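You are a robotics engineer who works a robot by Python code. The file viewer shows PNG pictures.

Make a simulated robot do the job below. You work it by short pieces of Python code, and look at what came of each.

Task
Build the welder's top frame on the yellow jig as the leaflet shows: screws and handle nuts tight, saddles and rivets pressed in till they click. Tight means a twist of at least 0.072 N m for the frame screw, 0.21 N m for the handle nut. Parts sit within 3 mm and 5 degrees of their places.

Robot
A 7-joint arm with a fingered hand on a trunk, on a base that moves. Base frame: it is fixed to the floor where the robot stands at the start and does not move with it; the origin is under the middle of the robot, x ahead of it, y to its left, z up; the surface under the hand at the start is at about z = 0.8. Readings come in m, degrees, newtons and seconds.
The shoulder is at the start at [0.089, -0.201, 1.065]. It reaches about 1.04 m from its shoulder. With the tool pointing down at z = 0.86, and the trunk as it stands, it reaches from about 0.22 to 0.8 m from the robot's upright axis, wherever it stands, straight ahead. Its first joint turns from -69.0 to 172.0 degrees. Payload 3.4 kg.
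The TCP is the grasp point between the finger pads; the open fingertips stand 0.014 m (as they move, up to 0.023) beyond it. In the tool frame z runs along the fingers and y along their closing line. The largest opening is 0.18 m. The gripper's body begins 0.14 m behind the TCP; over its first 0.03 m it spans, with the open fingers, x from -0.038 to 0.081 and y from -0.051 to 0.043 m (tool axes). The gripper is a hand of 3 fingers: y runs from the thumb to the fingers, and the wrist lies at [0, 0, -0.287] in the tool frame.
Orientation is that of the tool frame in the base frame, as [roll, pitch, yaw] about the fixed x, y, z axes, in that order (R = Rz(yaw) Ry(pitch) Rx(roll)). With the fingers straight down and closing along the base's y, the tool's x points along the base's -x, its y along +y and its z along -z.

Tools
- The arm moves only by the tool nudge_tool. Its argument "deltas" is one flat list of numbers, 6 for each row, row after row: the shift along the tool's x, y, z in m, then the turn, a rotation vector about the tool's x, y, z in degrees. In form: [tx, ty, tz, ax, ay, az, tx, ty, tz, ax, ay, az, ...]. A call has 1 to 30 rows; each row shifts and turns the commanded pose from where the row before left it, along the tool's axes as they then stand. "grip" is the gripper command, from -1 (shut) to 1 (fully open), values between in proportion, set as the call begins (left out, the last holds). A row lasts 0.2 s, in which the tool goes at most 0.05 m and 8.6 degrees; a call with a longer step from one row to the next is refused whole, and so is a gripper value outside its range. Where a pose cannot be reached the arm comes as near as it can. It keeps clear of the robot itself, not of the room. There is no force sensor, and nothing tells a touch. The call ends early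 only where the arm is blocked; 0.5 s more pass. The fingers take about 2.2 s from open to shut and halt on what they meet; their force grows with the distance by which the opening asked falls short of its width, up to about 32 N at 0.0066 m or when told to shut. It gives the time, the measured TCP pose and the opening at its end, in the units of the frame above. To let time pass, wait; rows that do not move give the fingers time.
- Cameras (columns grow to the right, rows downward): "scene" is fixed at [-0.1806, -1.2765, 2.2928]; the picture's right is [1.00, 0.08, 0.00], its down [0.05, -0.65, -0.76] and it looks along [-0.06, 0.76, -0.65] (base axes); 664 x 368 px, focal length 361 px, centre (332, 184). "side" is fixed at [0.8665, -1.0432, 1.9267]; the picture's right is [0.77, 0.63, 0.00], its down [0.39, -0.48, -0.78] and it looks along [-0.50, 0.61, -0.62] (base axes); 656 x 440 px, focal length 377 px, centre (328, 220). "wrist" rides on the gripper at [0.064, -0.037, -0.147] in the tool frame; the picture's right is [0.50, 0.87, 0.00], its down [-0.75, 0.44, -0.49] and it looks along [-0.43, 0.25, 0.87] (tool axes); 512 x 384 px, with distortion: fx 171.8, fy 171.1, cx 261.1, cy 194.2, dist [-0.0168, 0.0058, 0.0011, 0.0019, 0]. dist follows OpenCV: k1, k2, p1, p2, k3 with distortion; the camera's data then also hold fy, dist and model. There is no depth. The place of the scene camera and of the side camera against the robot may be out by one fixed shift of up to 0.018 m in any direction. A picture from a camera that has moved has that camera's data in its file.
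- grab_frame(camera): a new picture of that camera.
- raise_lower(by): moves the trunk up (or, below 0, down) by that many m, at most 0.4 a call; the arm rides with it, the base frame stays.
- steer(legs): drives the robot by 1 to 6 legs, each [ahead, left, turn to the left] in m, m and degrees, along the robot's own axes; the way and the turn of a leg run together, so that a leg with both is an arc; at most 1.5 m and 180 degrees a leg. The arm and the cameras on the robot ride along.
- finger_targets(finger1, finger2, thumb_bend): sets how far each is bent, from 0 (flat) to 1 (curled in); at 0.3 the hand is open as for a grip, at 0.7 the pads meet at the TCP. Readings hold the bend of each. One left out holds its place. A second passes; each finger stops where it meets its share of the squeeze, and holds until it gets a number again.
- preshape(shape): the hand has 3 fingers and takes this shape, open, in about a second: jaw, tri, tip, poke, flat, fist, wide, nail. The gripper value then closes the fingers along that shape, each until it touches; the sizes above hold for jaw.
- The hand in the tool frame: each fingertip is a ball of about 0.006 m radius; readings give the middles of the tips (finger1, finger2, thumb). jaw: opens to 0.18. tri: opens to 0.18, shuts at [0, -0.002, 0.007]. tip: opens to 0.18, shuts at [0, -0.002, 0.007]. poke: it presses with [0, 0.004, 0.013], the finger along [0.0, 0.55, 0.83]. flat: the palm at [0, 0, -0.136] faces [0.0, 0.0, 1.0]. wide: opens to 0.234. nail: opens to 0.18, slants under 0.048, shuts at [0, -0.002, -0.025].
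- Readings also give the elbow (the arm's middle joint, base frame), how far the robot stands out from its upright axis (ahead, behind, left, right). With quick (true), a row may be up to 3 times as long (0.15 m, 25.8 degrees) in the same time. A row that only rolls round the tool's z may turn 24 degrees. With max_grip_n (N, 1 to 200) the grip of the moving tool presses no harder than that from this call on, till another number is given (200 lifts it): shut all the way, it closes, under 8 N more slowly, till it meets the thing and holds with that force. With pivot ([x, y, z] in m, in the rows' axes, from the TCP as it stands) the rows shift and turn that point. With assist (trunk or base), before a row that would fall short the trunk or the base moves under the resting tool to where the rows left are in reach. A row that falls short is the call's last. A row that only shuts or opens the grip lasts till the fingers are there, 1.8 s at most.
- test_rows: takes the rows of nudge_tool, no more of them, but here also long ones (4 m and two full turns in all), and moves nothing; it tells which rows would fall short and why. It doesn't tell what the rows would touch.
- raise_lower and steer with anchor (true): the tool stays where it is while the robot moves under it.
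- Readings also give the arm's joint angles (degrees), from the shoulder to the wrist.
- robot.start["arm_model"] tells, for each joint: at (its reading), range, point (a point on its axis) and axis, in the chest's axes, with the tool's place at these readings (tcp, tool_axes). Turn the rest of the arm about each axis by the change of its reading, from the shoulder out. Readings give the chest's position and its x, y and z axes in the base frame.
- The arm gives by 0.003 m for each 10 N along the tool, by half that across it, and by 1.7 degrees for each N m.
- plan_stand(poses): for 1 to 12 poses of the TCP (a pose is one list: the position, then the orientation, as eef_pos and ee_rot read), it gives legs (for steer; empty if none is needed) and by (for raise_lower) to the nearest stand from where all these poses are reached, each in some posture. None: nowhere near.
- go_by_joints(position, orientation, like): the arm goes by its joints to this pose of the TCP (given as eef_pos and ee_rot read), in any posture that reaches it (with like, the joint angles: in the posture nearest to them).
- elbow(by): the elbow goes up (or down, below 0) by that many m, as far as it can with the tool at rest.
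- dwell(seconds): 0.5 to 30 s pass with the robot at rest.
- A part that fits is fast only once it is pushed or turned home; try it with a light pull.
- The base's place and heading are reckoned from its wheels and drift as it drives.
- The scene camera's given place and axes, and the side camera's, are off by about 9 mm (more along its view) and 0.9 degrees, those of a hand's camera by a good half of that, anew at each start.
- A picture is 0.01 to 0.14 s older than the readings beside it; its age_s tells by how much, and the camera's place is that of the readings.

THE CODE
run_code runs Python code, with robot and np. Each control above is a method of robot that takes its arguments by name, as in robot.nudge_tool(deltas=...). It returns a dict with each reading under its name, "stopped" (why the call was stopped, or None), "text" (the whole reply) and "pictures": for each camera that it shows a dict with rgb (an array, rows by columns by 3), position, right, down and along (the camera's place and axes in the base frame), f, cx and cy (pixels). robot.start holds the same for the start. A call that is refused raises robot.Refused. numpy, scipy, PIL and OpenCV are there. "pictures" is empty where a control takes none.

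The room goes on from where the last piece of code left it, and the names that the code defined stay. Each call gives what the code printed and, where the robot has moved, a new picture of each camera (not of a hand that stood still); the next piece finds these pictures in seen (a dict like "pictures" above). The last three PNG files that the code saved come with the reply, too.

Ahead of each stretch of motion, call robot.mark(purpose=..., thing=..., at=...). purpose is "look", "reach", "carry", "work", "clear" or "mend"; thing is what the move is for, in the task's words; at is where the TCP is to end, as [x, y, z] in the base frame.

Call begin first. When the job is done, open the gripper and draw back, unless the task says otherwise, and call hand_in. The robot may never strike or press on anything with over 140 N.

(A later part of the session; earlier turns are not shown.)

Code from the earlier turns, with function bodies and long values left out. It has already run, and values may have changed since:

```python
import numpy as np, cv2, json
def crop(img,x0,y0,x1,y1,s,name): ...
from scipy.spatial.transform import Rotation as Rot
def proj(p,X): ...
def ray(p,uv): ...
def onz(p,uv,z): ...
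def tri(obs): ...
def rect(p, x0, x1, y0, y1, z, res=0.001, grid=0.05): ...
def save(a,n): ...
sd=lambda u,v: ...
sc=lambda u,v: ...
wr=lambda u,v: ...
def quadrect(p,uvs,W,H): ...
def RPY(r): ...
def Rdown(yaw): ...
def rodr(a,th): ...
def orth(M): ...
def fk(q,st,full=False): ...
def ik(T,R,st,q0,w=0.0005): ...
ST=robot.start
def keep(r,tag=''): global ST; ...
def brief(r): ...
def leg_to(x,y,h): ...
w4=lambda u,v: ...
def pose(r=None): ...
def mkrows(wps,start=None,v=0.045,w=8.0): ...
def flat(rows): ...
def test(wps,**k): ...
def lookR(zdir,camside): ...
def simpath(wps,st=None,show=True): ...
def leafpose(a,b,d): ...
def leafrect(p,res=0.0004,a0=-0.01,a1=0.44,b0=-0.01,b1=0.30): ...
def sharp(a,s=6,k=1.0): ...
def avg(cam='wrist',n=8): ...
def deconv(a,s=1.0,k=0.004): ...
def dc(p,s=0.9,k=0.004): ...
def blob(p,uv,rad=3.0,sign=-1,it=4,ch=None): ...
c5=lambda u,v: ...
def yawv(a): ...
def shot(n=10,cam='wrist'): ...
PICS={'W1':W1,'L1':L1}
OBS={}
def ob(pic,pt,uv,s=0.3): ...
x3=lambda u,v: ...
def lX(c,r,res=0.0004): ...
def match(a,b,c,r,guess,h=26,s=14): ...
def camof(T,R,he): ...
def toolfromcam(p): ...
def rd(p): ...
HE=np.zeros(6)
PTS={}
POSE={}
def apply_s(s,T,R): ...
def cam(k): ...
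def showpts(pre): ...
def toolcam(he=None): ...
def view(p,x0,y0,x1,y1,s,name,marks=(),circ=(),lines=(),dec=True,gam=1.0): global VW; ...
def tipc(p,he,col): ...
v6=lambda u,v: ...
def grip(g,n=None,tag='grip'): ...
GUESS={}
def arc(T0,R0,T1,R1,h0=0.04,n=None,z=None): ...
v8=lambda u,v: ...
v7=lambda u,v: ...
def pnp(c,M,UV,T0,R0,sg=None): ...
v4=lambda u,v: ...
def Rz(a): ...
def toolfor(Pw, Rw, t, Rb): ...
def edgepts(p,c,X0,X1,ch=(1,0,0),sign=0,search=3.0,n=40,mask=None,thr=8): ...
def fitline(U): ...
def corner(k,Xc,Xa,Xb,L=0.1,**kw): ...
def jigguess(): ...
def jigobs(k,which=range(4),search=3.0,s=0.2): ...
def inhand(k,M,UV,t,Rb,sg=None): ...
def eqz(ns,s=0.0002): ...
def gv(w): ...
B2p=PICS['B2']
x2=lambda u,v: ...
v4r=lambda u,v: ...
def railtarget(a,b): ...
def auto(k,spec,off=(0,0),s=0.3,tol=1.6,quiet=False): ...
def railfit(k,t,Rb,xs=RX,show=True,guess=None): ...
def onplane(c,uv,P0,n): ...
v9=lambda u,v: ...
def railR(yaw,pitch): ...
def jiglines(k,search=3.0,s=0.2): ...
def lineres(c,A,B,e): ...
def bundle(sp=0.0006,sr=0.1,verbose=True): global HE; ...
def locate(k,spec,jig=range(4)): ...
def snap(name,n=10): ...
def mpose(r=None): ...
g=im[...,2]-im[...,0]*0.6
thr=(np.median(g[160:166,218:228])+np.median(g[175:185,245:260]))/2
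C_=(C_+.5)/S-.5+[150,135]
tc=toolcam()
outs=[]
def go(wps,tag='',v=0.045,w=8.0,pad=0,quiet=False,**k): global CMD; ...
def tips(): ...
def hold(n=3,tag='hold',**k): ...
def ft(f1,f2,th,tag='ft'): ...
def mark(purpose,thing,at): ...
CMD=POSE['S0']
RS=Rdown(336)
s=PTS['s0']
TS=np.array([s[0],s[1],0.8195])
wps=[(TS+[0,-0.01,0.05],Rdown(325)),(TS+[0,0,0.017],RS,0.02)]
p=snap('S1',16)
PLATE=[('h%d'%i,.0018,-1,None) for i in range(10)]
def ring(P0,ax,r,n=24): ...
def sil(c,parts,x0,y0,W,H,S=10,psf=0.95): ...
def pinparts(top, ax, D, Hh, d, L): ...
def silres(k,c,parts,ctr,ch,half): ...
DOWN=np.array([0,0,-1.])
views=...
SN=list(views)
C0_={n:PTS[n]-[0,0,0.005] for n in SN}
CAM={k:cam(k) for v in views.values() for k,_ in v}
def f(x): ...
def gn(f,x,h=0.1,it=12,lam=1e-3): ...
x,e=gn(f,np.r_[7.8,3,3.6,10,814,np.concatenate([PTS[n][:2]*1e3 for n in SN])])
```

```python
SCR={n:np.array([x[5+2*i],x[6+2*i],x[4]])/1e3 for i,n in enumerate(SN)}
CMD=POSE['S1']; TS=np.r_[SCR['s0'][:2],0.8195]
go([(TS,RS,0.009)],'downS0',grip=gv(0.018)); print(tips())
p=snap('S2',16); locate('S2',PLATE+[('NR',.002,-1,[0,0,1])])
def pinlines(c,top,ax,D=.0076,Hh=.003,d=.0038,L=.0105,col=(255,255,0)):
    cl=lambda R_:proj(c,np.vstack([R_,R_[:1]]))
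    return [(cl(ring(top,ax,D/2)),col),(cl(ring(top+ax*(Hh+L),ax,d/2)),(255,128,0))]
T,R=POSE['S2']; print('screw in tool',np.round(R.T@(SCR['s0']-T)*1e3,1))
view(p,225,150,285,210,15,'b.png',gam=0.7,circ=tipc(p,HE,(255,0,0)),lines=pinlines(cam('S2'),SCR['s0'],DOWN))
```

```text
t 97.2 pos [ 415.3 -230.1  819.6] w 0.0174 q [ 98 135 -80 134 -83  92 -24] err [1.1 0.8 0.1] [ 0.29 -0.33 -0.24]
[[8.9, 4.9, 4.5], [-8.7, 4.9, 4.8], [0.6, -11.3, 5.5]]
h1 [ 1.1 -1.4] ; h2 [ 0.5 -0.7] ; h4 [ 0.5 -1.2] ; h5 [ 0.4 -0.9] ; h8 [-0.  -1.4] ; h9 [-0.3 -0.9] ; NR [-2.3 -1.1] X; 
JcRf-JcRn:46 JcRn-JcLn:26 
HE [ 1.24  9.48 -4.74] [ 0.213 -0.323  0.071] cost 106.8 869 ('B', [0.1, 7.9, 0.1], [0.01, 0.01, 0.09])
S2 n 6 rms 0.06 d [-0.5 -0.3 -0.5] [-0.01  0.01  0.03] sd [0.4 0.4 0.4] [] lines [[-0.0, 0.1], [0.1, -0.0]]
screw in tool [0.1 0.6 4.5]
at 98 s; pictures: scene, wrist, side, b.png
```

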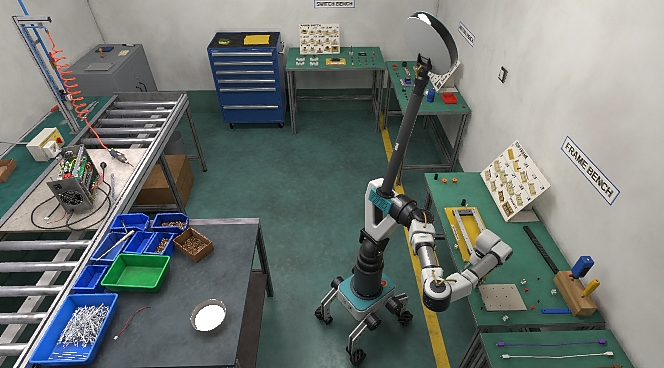

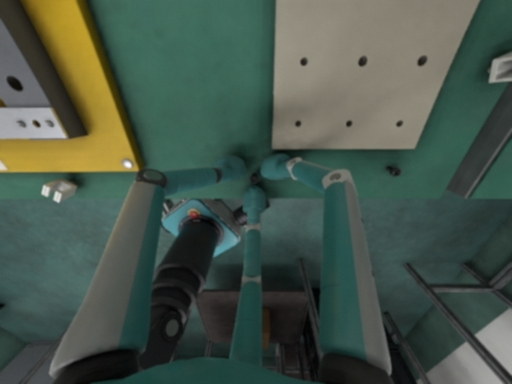

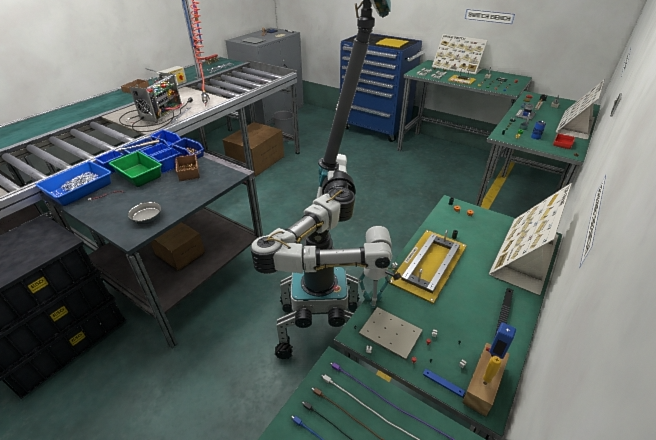

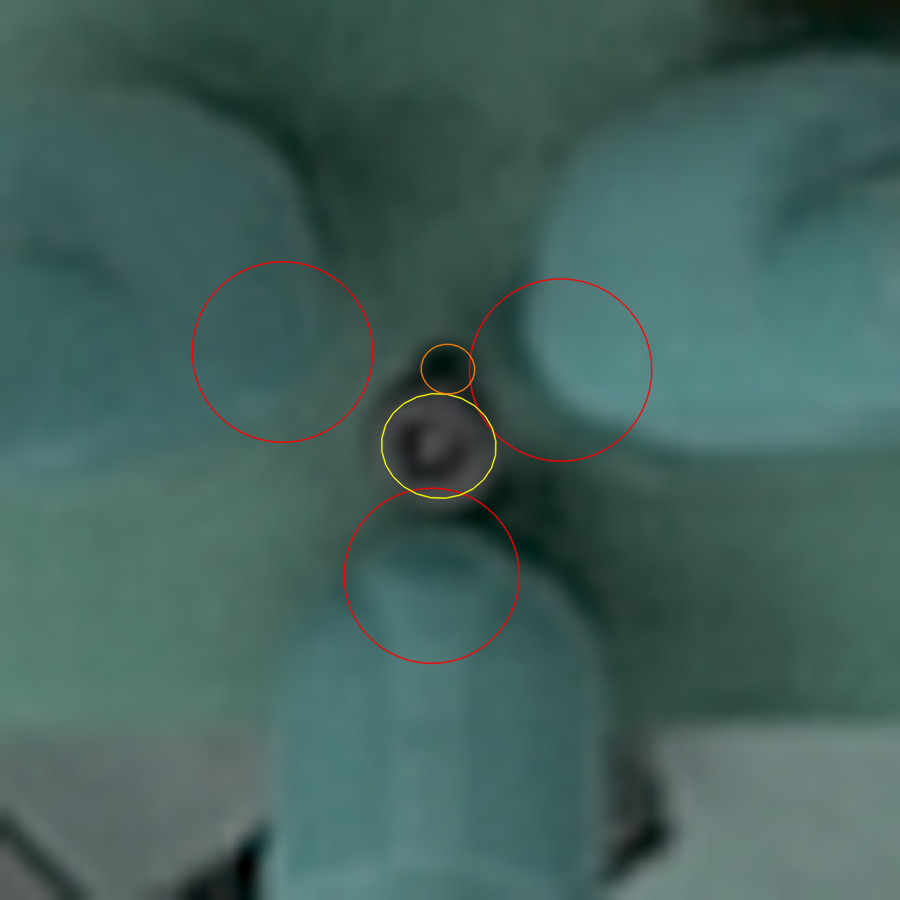

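```python
hold(1); print(ST['bend'])
hold(6,grip=-1,max_grip_n=4); print(ST['bend'])
p=snap('S3',16); view(p,225,150,285,210,15,'b.png',gam=0.6,circ=tipc(p,HE,(255,0,0)),lines=pinlines(cam('S2'),SCR['s0'],DOWN))
```

```text
t 97.9 w 0.0176 tips [[13.3, 7.1, 7.0], [-12.8, 6.5, 7.1], [-0.1, -15.3, 7.7]] err [ 0.7  0.6 -0.2]
[0.66, 0.66, 0.66]
t 100.0 w 0.005 tips [[8.8, 4.7, 7.7], [-7.8, 4.8, 7.5], [0.0, -5.9, 5.7]] err [ 0.7  0.6 -0.2]
[0.68, 0.69, 0.71]
at 100 s; pictures: scene, wrist, side, b.png
```

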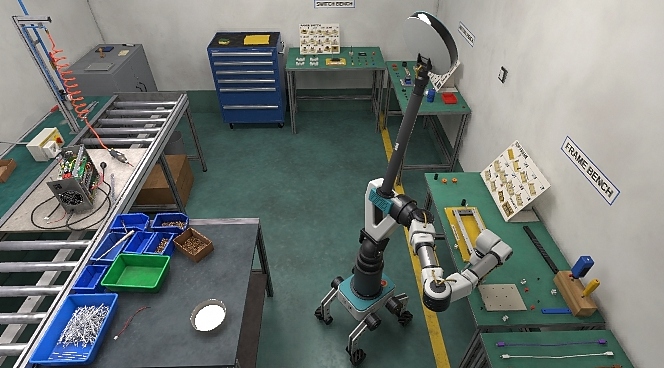

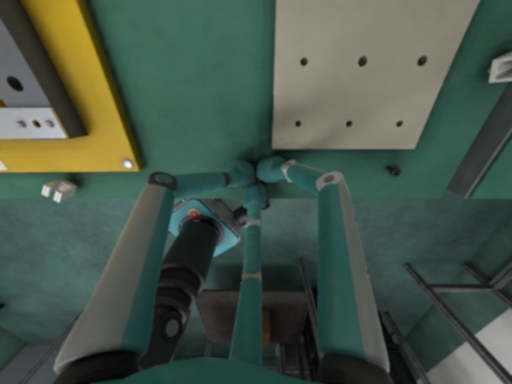

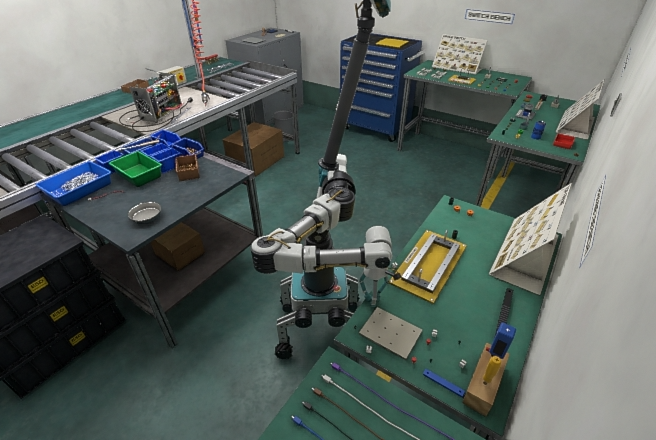

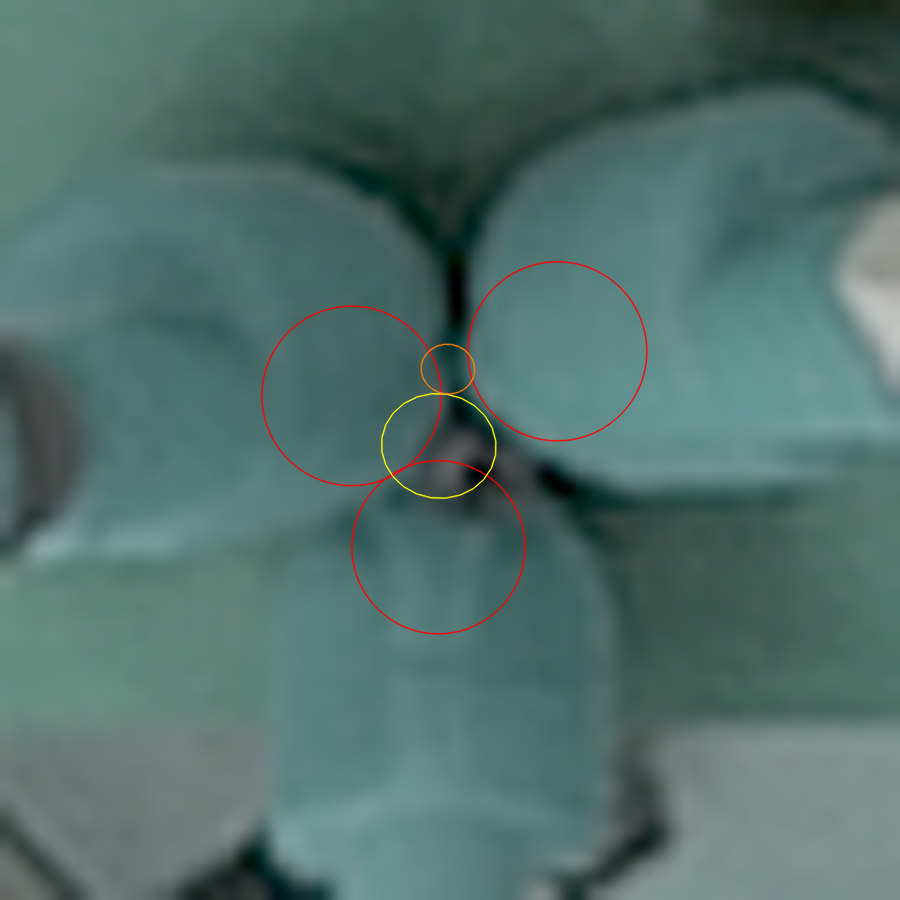

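```python
r=keep(robot.finger_targets(thumb_bend=0.675)); print(r['bend'],tips())
p=snap('S4',24); view(p,225,150,285,210,15,'b.png',gam=0.6,circ=tipc(p,HE,(255,0,0)),lines=pinlines(cam('S2'),SCR['s0'],DOWN)); view(p,235,160,275,200,22,'a.png',gam=0.5)
```

```text
[0.7, 0.7, 0.66] [[4.8, 3.2, 5.3], [-4.0, 3.6, 6.0], [-0.1, -13.9, 8.2]]
at 101 s; pictures: scene, wrist, side, b.png, a.png
```

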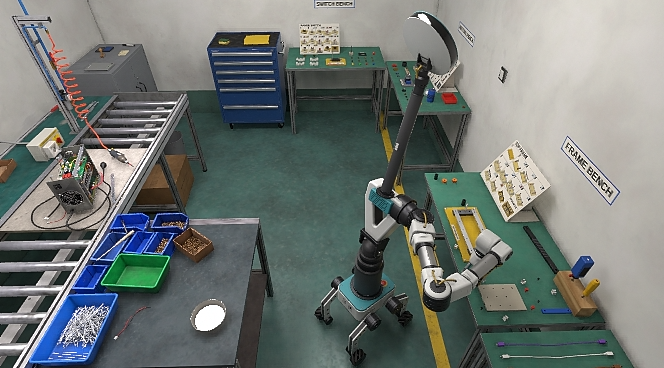

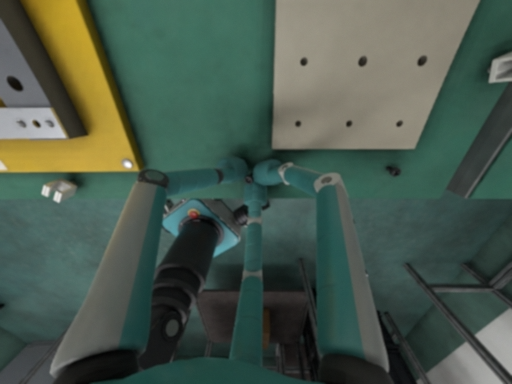

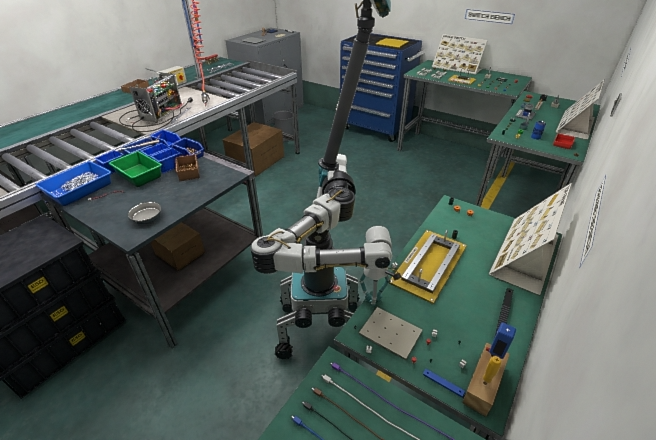

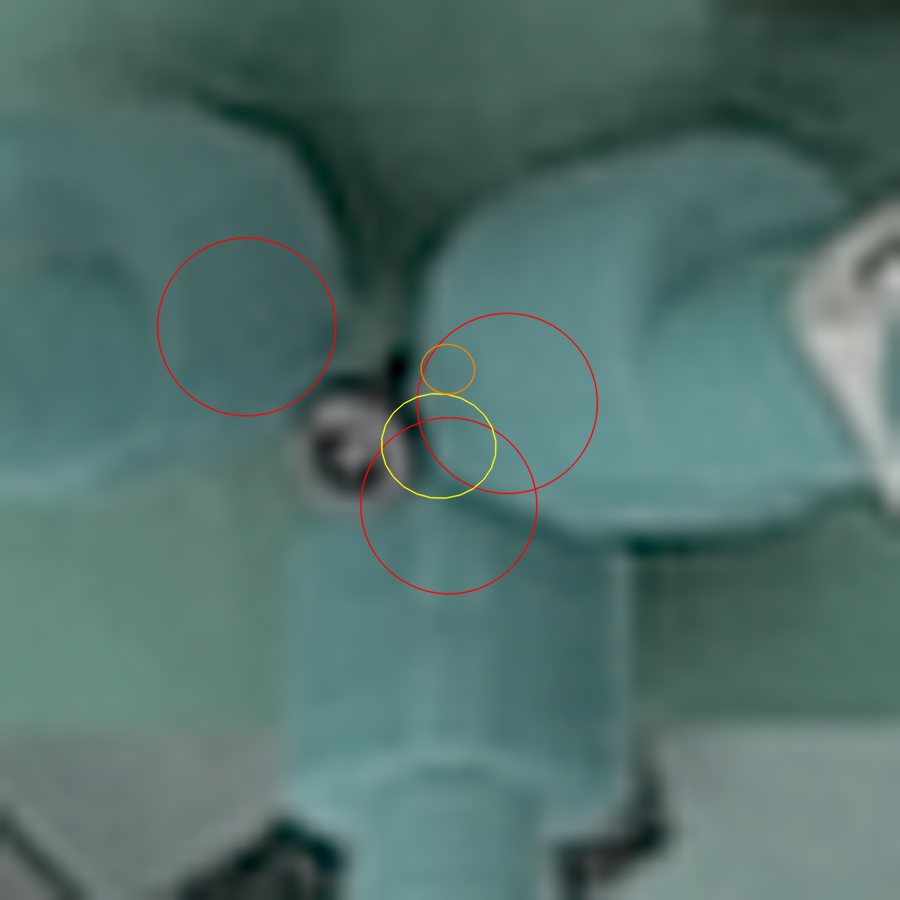

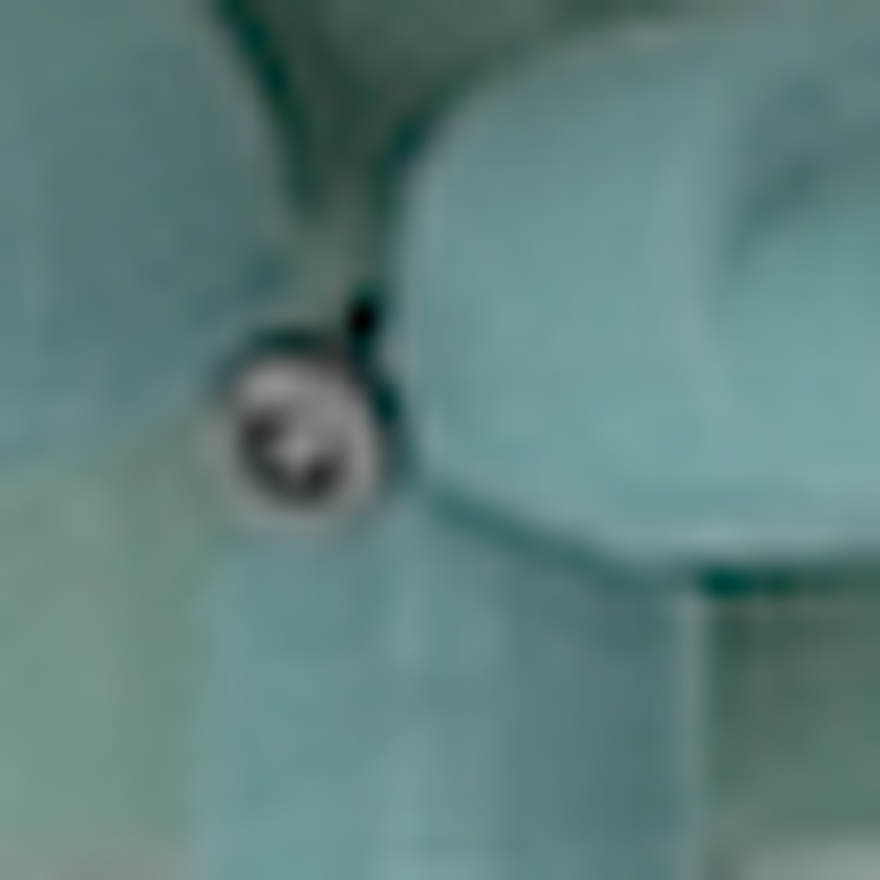

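```python
def ontool(uv,z): return onz(toolcam(),uv,z)
v15=lambda u,v:(225+(u+.5)/15-.5,150+(v+.5)/15-.5)
hd=ontool(v15(352,447),0.0047); tp_=ontool(v15(400,372),0.0175); print(hd*1e3,tp_*1e3)
T0,R0=CMD
mark('carry','first frame screw',[0.452,-0.058,0.846])
go([(T0+[0,0,0.016],R0,0.008)],'liftS0'); print(tips())
p=snap('S5',16); view(p,225,150,285,210,15,'b.png',gam=0.6,circ=tipc(p,HE,(255,0,0)))
```

```text
[-2.84484446 -4.25743265  4.7       ] [-1.56884853 -2.12816435 17.5       ]
t 102.2 pos [ 414.5 -228.7  835.9] w 0.0026 q [ 99 134 -77 133 -81  94 -24] err [0.3 2.2 0.4] [ 0.39 -0.37 -0.21]
[[4.8, 3.2, 5.3], [-4.0, 3.6, 6.0], [0.4, -13.0, 7.0]]
at 102 s; pictures: scene, wrist, side, b.png
```

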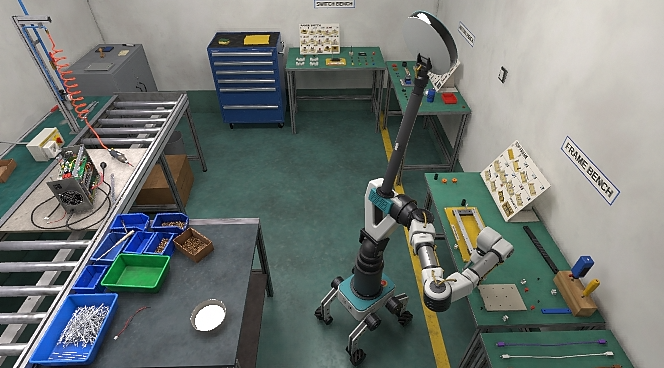

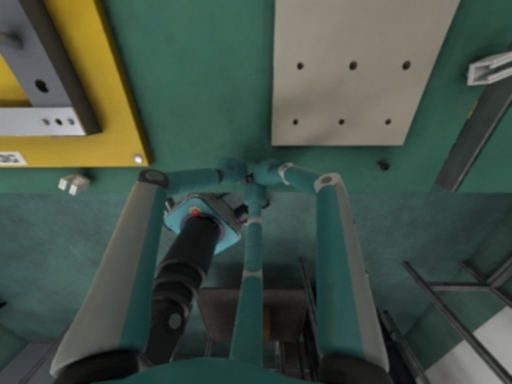

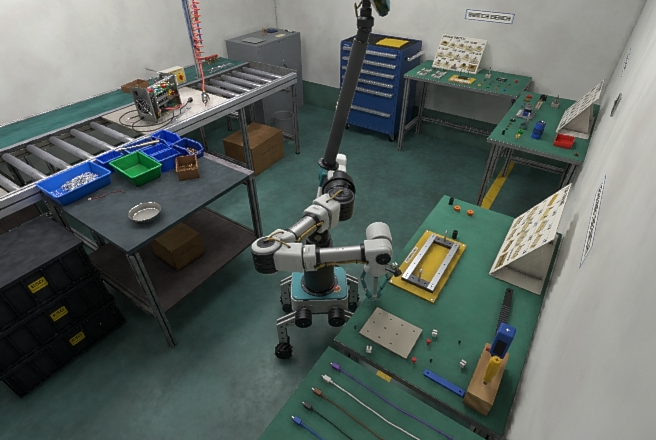

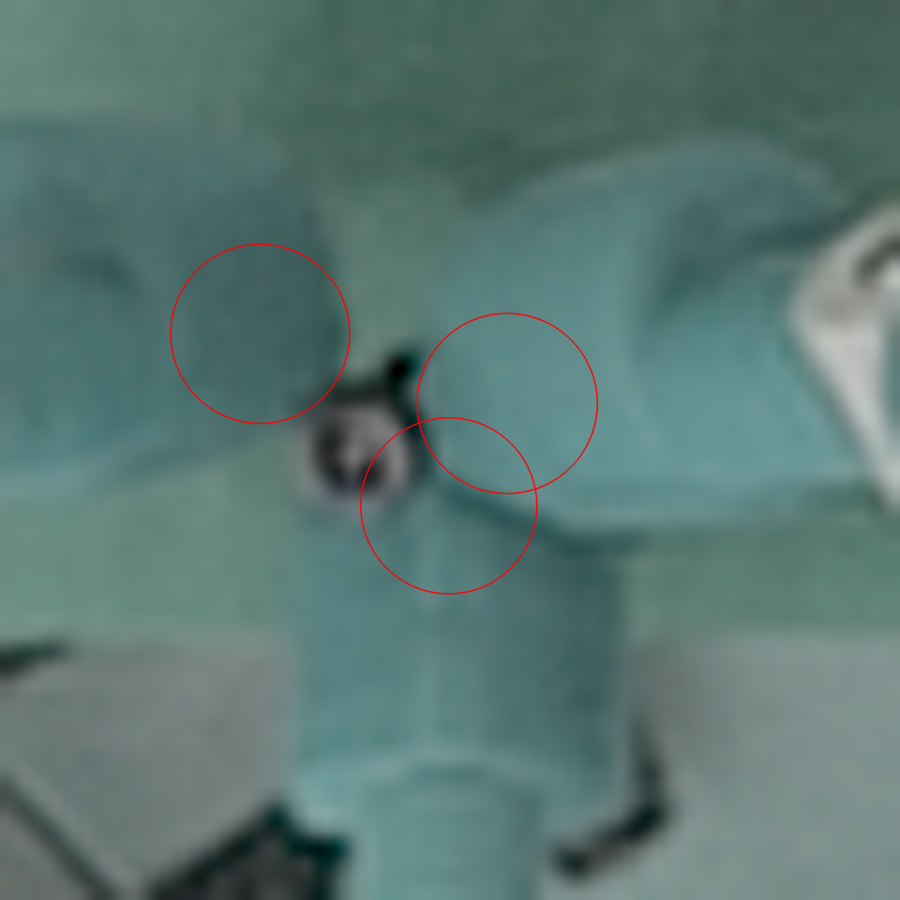

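```python
def alignR(R,ax):  # least turn of R that makes the tool-frame axis ax point straight down
    a=R@ax/np.linalg.norm(ax); v=np.cross(a,DOWN); return Rot.from_rotvec(v/np.linalg.norm(v)*np.arccos(a@DOWN)).as_matrix()@R
hd=ontool(v15(354,457),0.0047); tp_=ontool(v15(400,372),0.0175); ax=tp_-hd; print(hd*1e3,tp_*1e3,np.degrees(np.arccos(ax[2]/np.linalg.norm(ax))))
Rh=alignR(RS,ax+np.array([0,0,0.003])); Th=PTS['NR']+[0,0,0.012]-Rh@tp_; T0,R0=CMD
wps=[(T0+[0.006,0.03,0.026],R0,0.035),(Th+[-0.004,-0.02,0.008],Rh,0.035),(Th,Rh,0.02)]; simpath(wps)
go(wps,'carryS0'); print(tips())
p=snap('S6',24); view(p,0,0,512,384,2,'a.png',gam=0.9); view(p,225,150,285,210,15,'b.png',gam=0.7)
```

```text
[-3.42478563 -3.80312274  4.7       ] [-1.56884853 -2.12816435 17.5       ] 11.051446782660152
[ 98 129 -75 133 -80  96 -19] 0.0
[ 97 126 -72 133 -78  98 -16] 0.0
[ 97 121 -71 132 -77  97 -12] 0.0
[ 96 116 -71 130 -76  95  -9] 0.0
[ 96 112 -71 129 -75  94  -5] 0.0
[ 96 107 -71 127 -74  93  -3] 0.0
[ 96 106 -71 127 -75  92  -1] 0.0
[ 95 104 -71 127 -75  92   0] 0.0
[ 95 104 -71 127 -75  92   0] 0.0
t 104.7 pos [453.7 -60.9 859.5] w 0.0026 q [ 95 106 -70 128 -75  91   0] err [-0.   2.   0.5] [ 0.4  -0.22 -0.32]
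[[4.8, 3.2, 5.3], [-4.0, 3.6, 6.0], [0.4, -13.0, 7.0]]
at 105 s; pictures: scene, wrist, side, a.png, b.png
```

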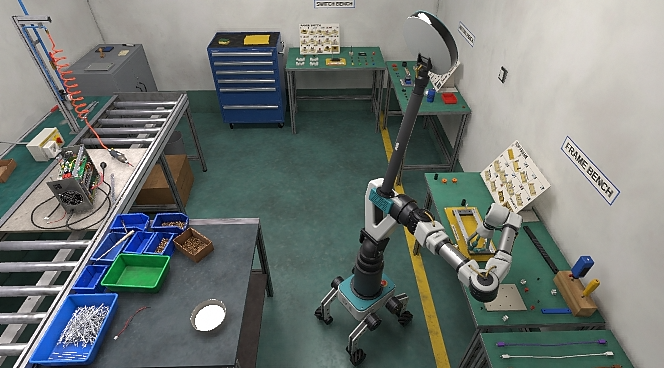

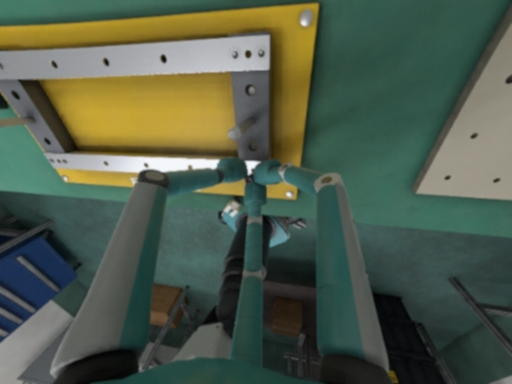

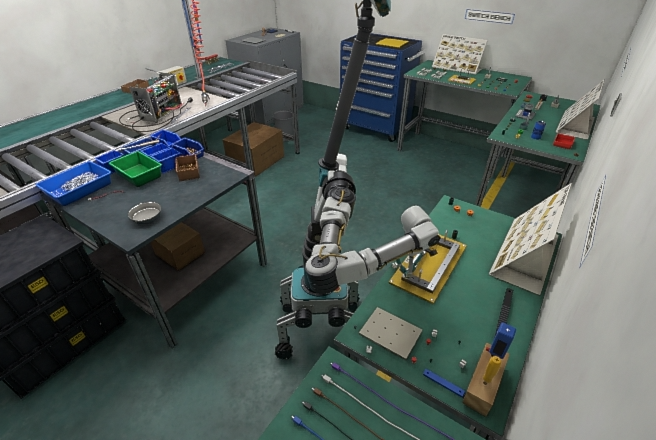

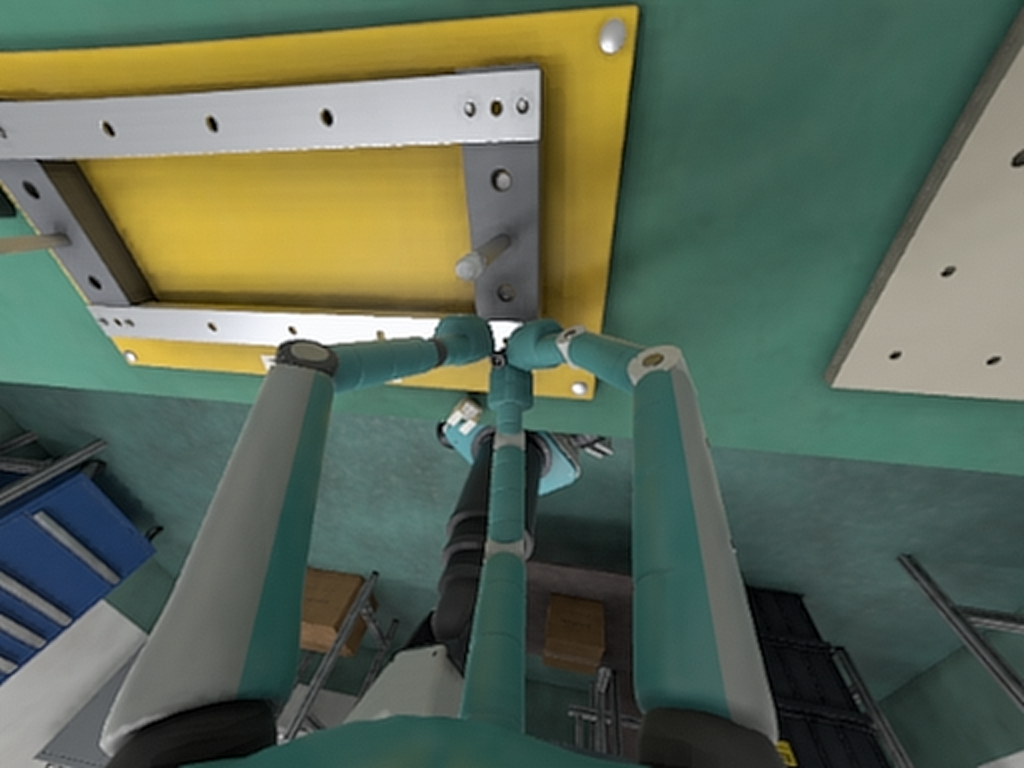

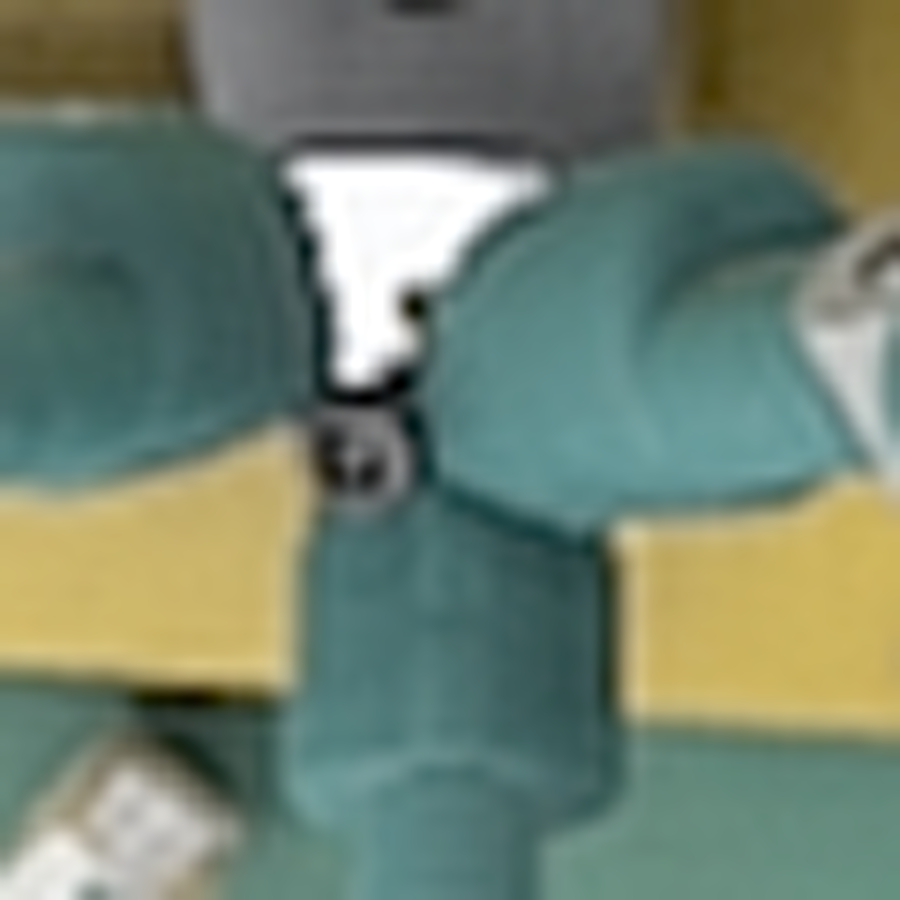

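```python
P_=PICS['S6']
GUESS['FR']=PTS['Fm']+yawv(276.1)*0.137; GUESS['FL']=PTS['Fm']-yawv(276.1)*0.137
BL_=[0,0,1]
FRAME=[(n,.002,-1,BL_) for n in('Fr','Fm','Fl','Nm','Nl','Nr','FR')]
auto('R20',[('FR',.002,-1,BL_)]); auto('R27',[('FL',.0015,-1,BL_)]); eqz(['Fm','FR']); eqz(['Fm','FL'])
locate('S6',[f for f in FRAME if f[0]!='Nr']+[('h5',.0018,-1,None),('h8',.0018,-1,None),('h9',.0018,-1,None)]); showpts(('F','NR','NL'))
c=cam('S6'); print('hole px',(proj(c,PTS['NR'])-[225,150]+.5)*15-.5)
T,R=POSE['S6']; print('tip world',(T+R@tp_)*1e3)
CMD=POSE['S6']; Th=PTS['NR']+[0,0,0.0015]-R@tp_
go([(Th+[0,0,0.003],R,0.008),(Th,R,0.003)],'alignS0')
p=snap('S7',24); locate('S7',[f for f in FRAME if f[0]!='Nr']+[('h5',.0018,-1,None),('h8',.0018,-1,None),('h9',.0018,-1,None)])
T,R=POSE['S7']; print('tip - hole',(T+R@tp_-PTS['NR'])*1e3)
def holeline(k,n,r=0.0022,col=(0,255,0)):
    R_=ring(PTS[n],DOWN,r); return [(proj(cam(k),np.vstack([R_,R_[:1]])),col)]
view(p,235,160,275,200,22,'b.png',gam=0.8,lines=holeline('S7','NR'))
```

```text
FR [-0.2 -0.1] ; 
FL [ 0.1 -0.1] ; 
Fr [-1.6  0.4] ; Fm [-1.6  0.3] ; Fl [-1.4  0.6] ; Nm [-1.5  0.3] ; Nl [-1.4  0.3] ; FR [-1.9  0.2] ; h5 [-1.5  0.4] ; h8 [-1.6  0.6] ; h9 [-1.2  0.6] ; 
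JcLf-JcRf:51 JcRf-JcRn:57 JcRn-JcLn:40 
HE [ 1.21  9.47 -4.78] [ 0.216 -0.315  0.06 ] cost 111.2 893 ('B', [0.4, 7.3, 0.0], [0.01, 0.01, 0.08])
S6 n 9 rms 0.09 d [ 0.3 -0.8 -0.4] [-0.03 -0.04  0.03] sd [0.4 0.4 0.3] [] lines [[0.0, 0.2], [-0.0, -0.0], [0.1, 0.1]]
Fr [546.8  30.5 830.2]
Fm [540.3  90.1 830.2]
Fl [533.9 149.7 830.1]
NR [452.  -57.8 830.2]
NL [422.6 214.3 830.2]
FR [555.1 -46.  830.2]
hole px [429.49271743 310.69689914]
tip world [453.05262851 -58.26293484 843.07461861]
t 105.9 pos [453.2 -63.3 848.8] w 0.0026 q [ 94 106 -72 129 -76  89   0] err [-0.4 -0.3  0.3] [ 0.01 -0.02  0.04]
Fr [-1.  -0.9] ; Fm [-1.3 -0.9] ; Fl [-1.5 -0.7] ; Nm [-0.8 -0.1] ; Nl [-1.  -0.2] ; FR [-0.8 -0.9] ; h8 [ 0.4 -0.5] ; h9 [0. 0.] ; 
JcLf-JcRf:35 JcRf-JcRn:56 JcRn-JcLn:41 
HE [ 1.21  9.47 -4.79] [ 0.217 -0.317  0.062] cost 113.4 915 ('B', [0.3, 7.1, -0.0], [0.01, 0.01, 0.09])
S7 n 8 rms 0.09 d [-0.3 -0.3 -0.4] [-0.01 -0.01  0.01] sd [0.3 0.3 0.3] [] lines [[0.1, 0.1], [-0.1, 0.0], [0.1, 0.1]]
tip - hole [-0.39535844 -0.73985775  1.37284053]
at 106 s; pictures: scene, wrist, side, b.png
```

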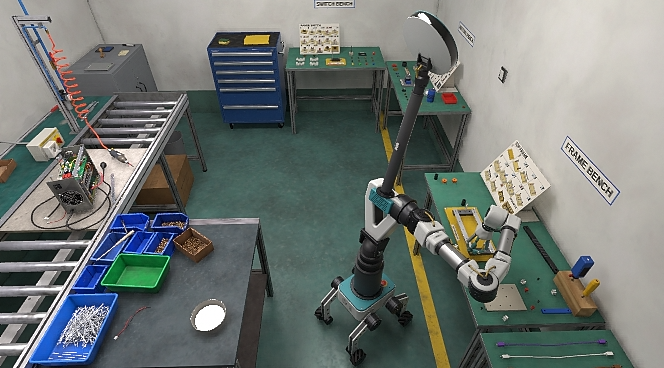

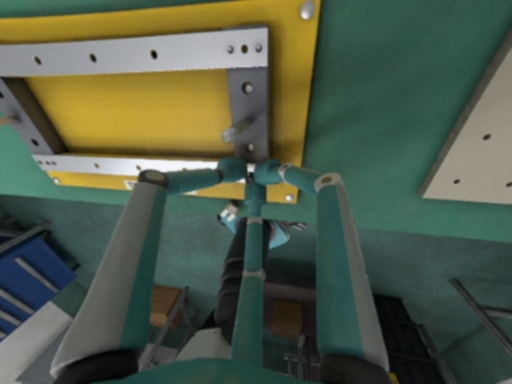

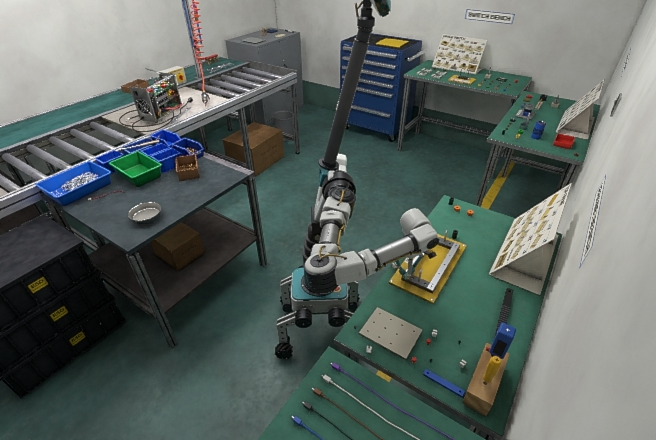

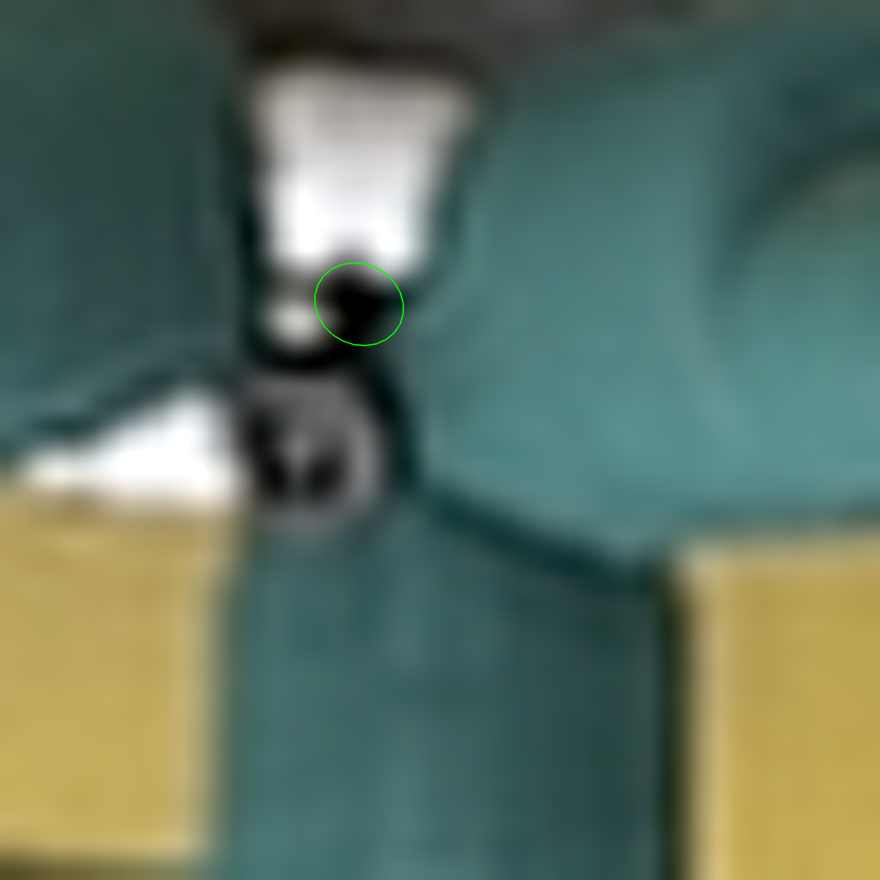

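```python
CMD=POSE['S7']; T,R=CMD; Th=PTS['NR']+[0,0.0002,0.0008]-R@tp_
go([(Th,R),(Th-[0,0,0.0036],R,0.0012)],'insS0'); print(tips())
FR_S=[f for f in FRAME if f[0]!='Nr']+[('h5',.0018,-1,None),('h8',.0018,-1,None),('h9',.0018,-1,None)]
p=snap('S8',24); locate('S8',FR_S)
T,R=POSE['S8']; print('tip - hole',(T+R@tp_-PTS['NR'])*1e3)
save(np.hstack([view(PICS['S7'],235,160,275,200,16,None,gam=0.7,lines=holeline('S7','NR')),view(p,235,160,275,200,16,None,gam=0.7,lines=holeline('S8','NR'))]),'b.png')
```

```text
t 107.0 pos [453.6 -62.6 844.5] w 0.0021 q [ 94 106 -72 129 -76  89   0] err [0.  0.2 0.3] [ 0.02  0.   -0.08]
[[3.8, 2.9, 5.0], [-4.0, 3.6, 6.0], [0.4, -13.0, 7.0]]
Fr [0.1 0. ] ; Fm [0.1 0. ] ; Fl [ 0.1 -0.1] ; Nm [-0.1 -0.2] ; Nl [-0.2 -0.2] ; FR [-0.2  0.2] ; h8 [-0.7 -0. ] ; h9 [-0.4  0. ] ; 
JcLf-JcRf:29 JcRf-JcRn:55 JcRn-JcLn:41 
HE [ 1.21  9.46 -4.79] [ 0.217 -0.315  0.062] cost 114.7 937 ('B', [0.3, 7.1, 0.1], [0.01, 0.01, 0.09])
S8 n 8 rms 0.06 d [ 0.  -0.2  0.2] [-0.   -0.02  0.02] sd [0.3 0.3 0.3] [] lines [[0.0, 0.2], [-0.1, -0.0], [0.1, 0.1]]
tip - hole [-0.52995512  0.53482958 -1.92319432]
at 107 s; pictures: scene, wrist, side, b.png
```

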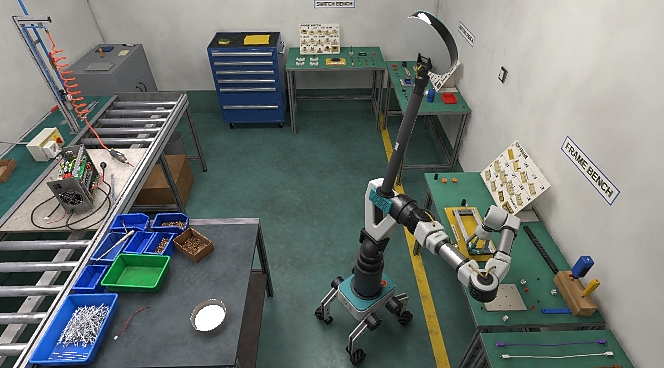

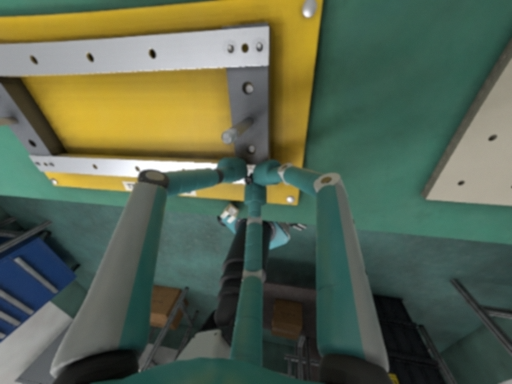

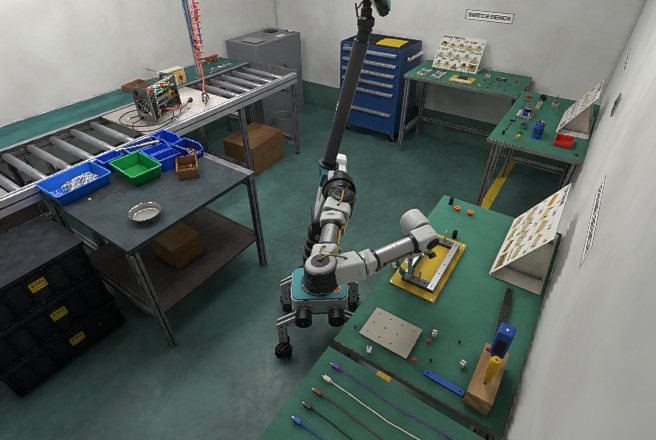

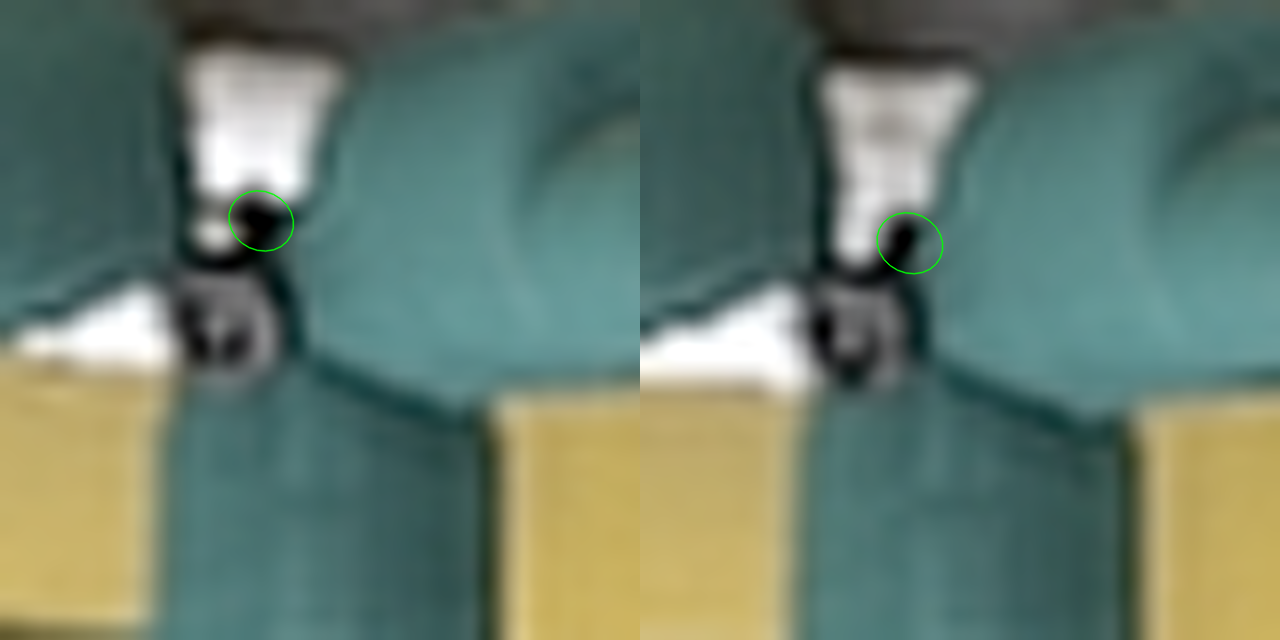

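```python
CMD=POSE['S8']; T,R=CMD
go([(T+[0.0005,-0.0002,-0.0022],R,0.0012)],'insS0'); print(tips())
p=snap('S9',24); locate('S9',FR_S)
T,R=POSE['S9']; print('tip - hole',(T+R@tp_-PTS['NR'])*1e3)
save(np.hstack([view(PICS['S8'],235,160,275,200,16,None,gam=0.7,lines=holeline('S8','NR')),view(p,235,160,275,200,16,None,gam=0.7,lines=holeline('S9','NR'))]),'b.png')
```

```text
t 107.7 pos [454.2 -62.7 844.3] w 0.001 q [ 94 106 -72 129 -76  89   0] err [ 0.7 -0.   1.4] [ 0.02 -0.02  0.04]
[[3.3, 2.2, 4.1], [-4.0, 3.6, 6.0], [0.4, -13.0, 7.0]]
Fr [-0.7 -0. ] ; Fm [-0.9  0. ] ; Fl [-1.   0.2] ; Nm [-0.6  0.3] ; Nl [-0.6  0.4] ; FR [-0.5 -0.1] ; h8 [0.6 0.1] ; h9 [0.5 0.3] ; 
JcLf-JcRf:30 JcRf-JcRn:57 JcRn-JcLn:40 
HE [ 1.21  9.46 -4.78] [ 0.218 -0.315  0.061] cost 116.0 959 ('B', [0.3, 7.1, -0.0], [0.01, 0.0, 0.09])
S9 n 8 rms 0.06 d [ 0.  -0.1 -0.6] [ 0.   -0.01 -0.03] sd [0.3 0.3 0.3] [] lines [[0.0, 0.1], [-0.0, -0.0], [0.1, 0.0]]
tip - hole [ 0.01073252  0.16131264 -3.06022517]
at 108 s; pictures: scene, wrist, side, b.png
```

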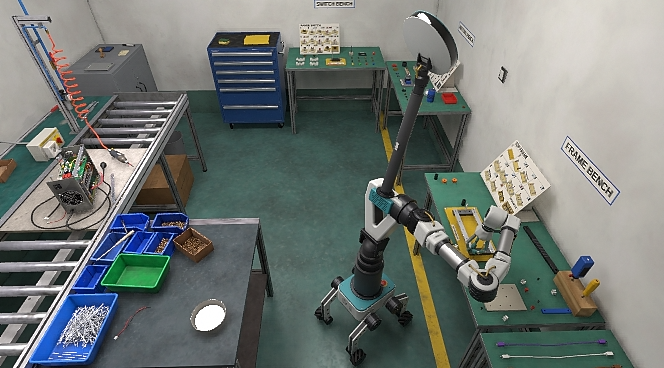

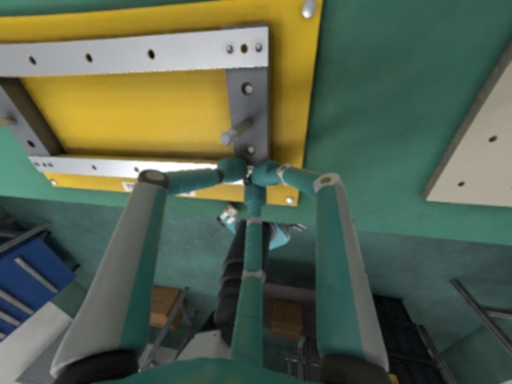

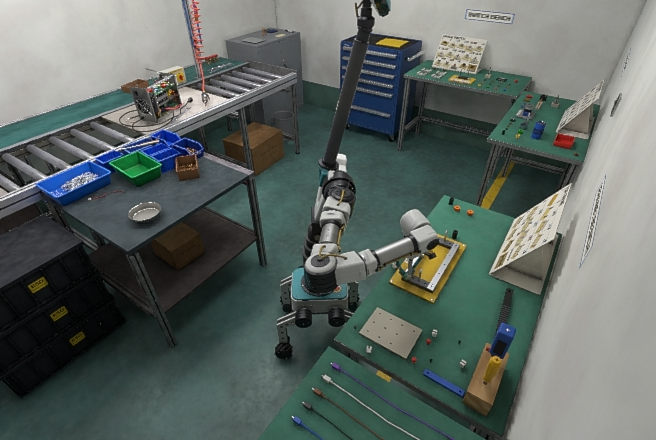

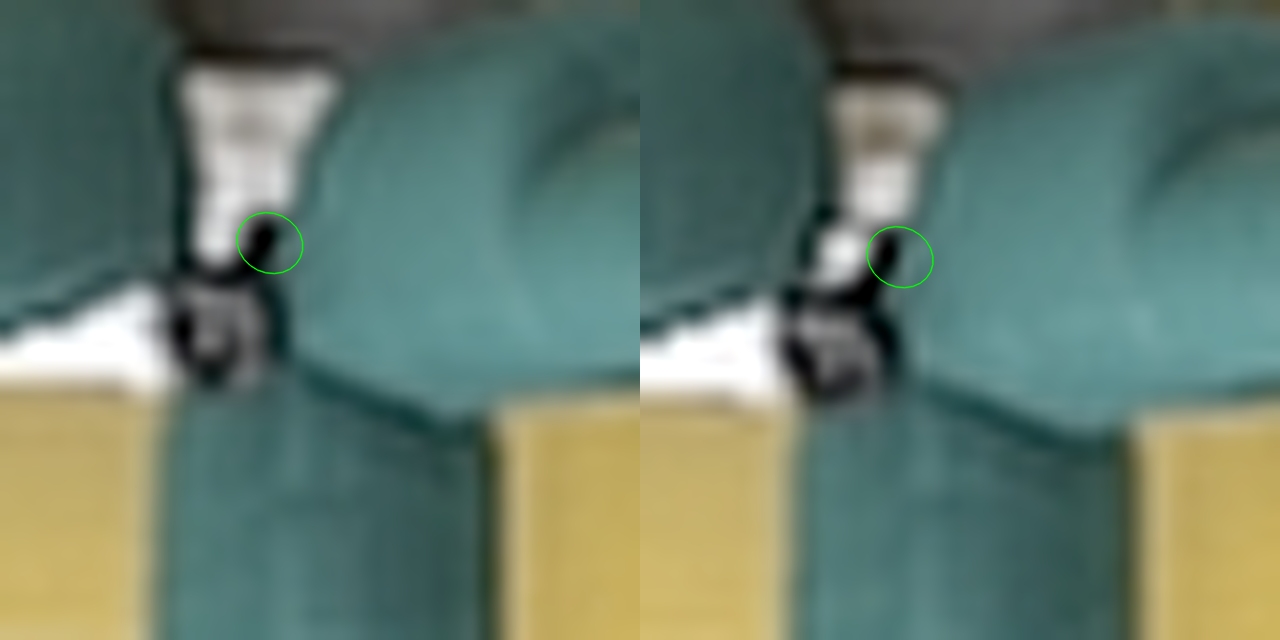

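```python
v16=lambda u,v:(235+(u+.5)/16-.5,160+(v+.5)/16-.5)
for k,u in (('S7',(221,332)),('S8',(213,338)),('S9',(194,357))):
    c=cam(k); print(k,[np.round((onz(c,v16(*u),z)-PTS['NR'])*1e3,1).tolist() for z in (0.8395,0.8415,0.8435)])
view(p,235,160,275,200,22,'b.png',gam=0.6,lines=holeline('S9','NR')+pinlines(cam('S9'),PTS['NR']+[0,0,0.011],DOWN))
```

```text
S7 [[-3.7, 0.4, 9.4], [-2.6, -0.0, 11.4], [-1.5, -0.4, 13.4]]
S8 [[-2.6, 1.5, 9.4], [-1.5, 1.1, 11.4], [-0.4, 0.7, 13.4]]
S9 [[-2.9, 2.0, 9.4], [-1.8, 1.6, 11.4], [-0.7, 1.2, 13.4]]
at 108 s; pictures: b.png
```

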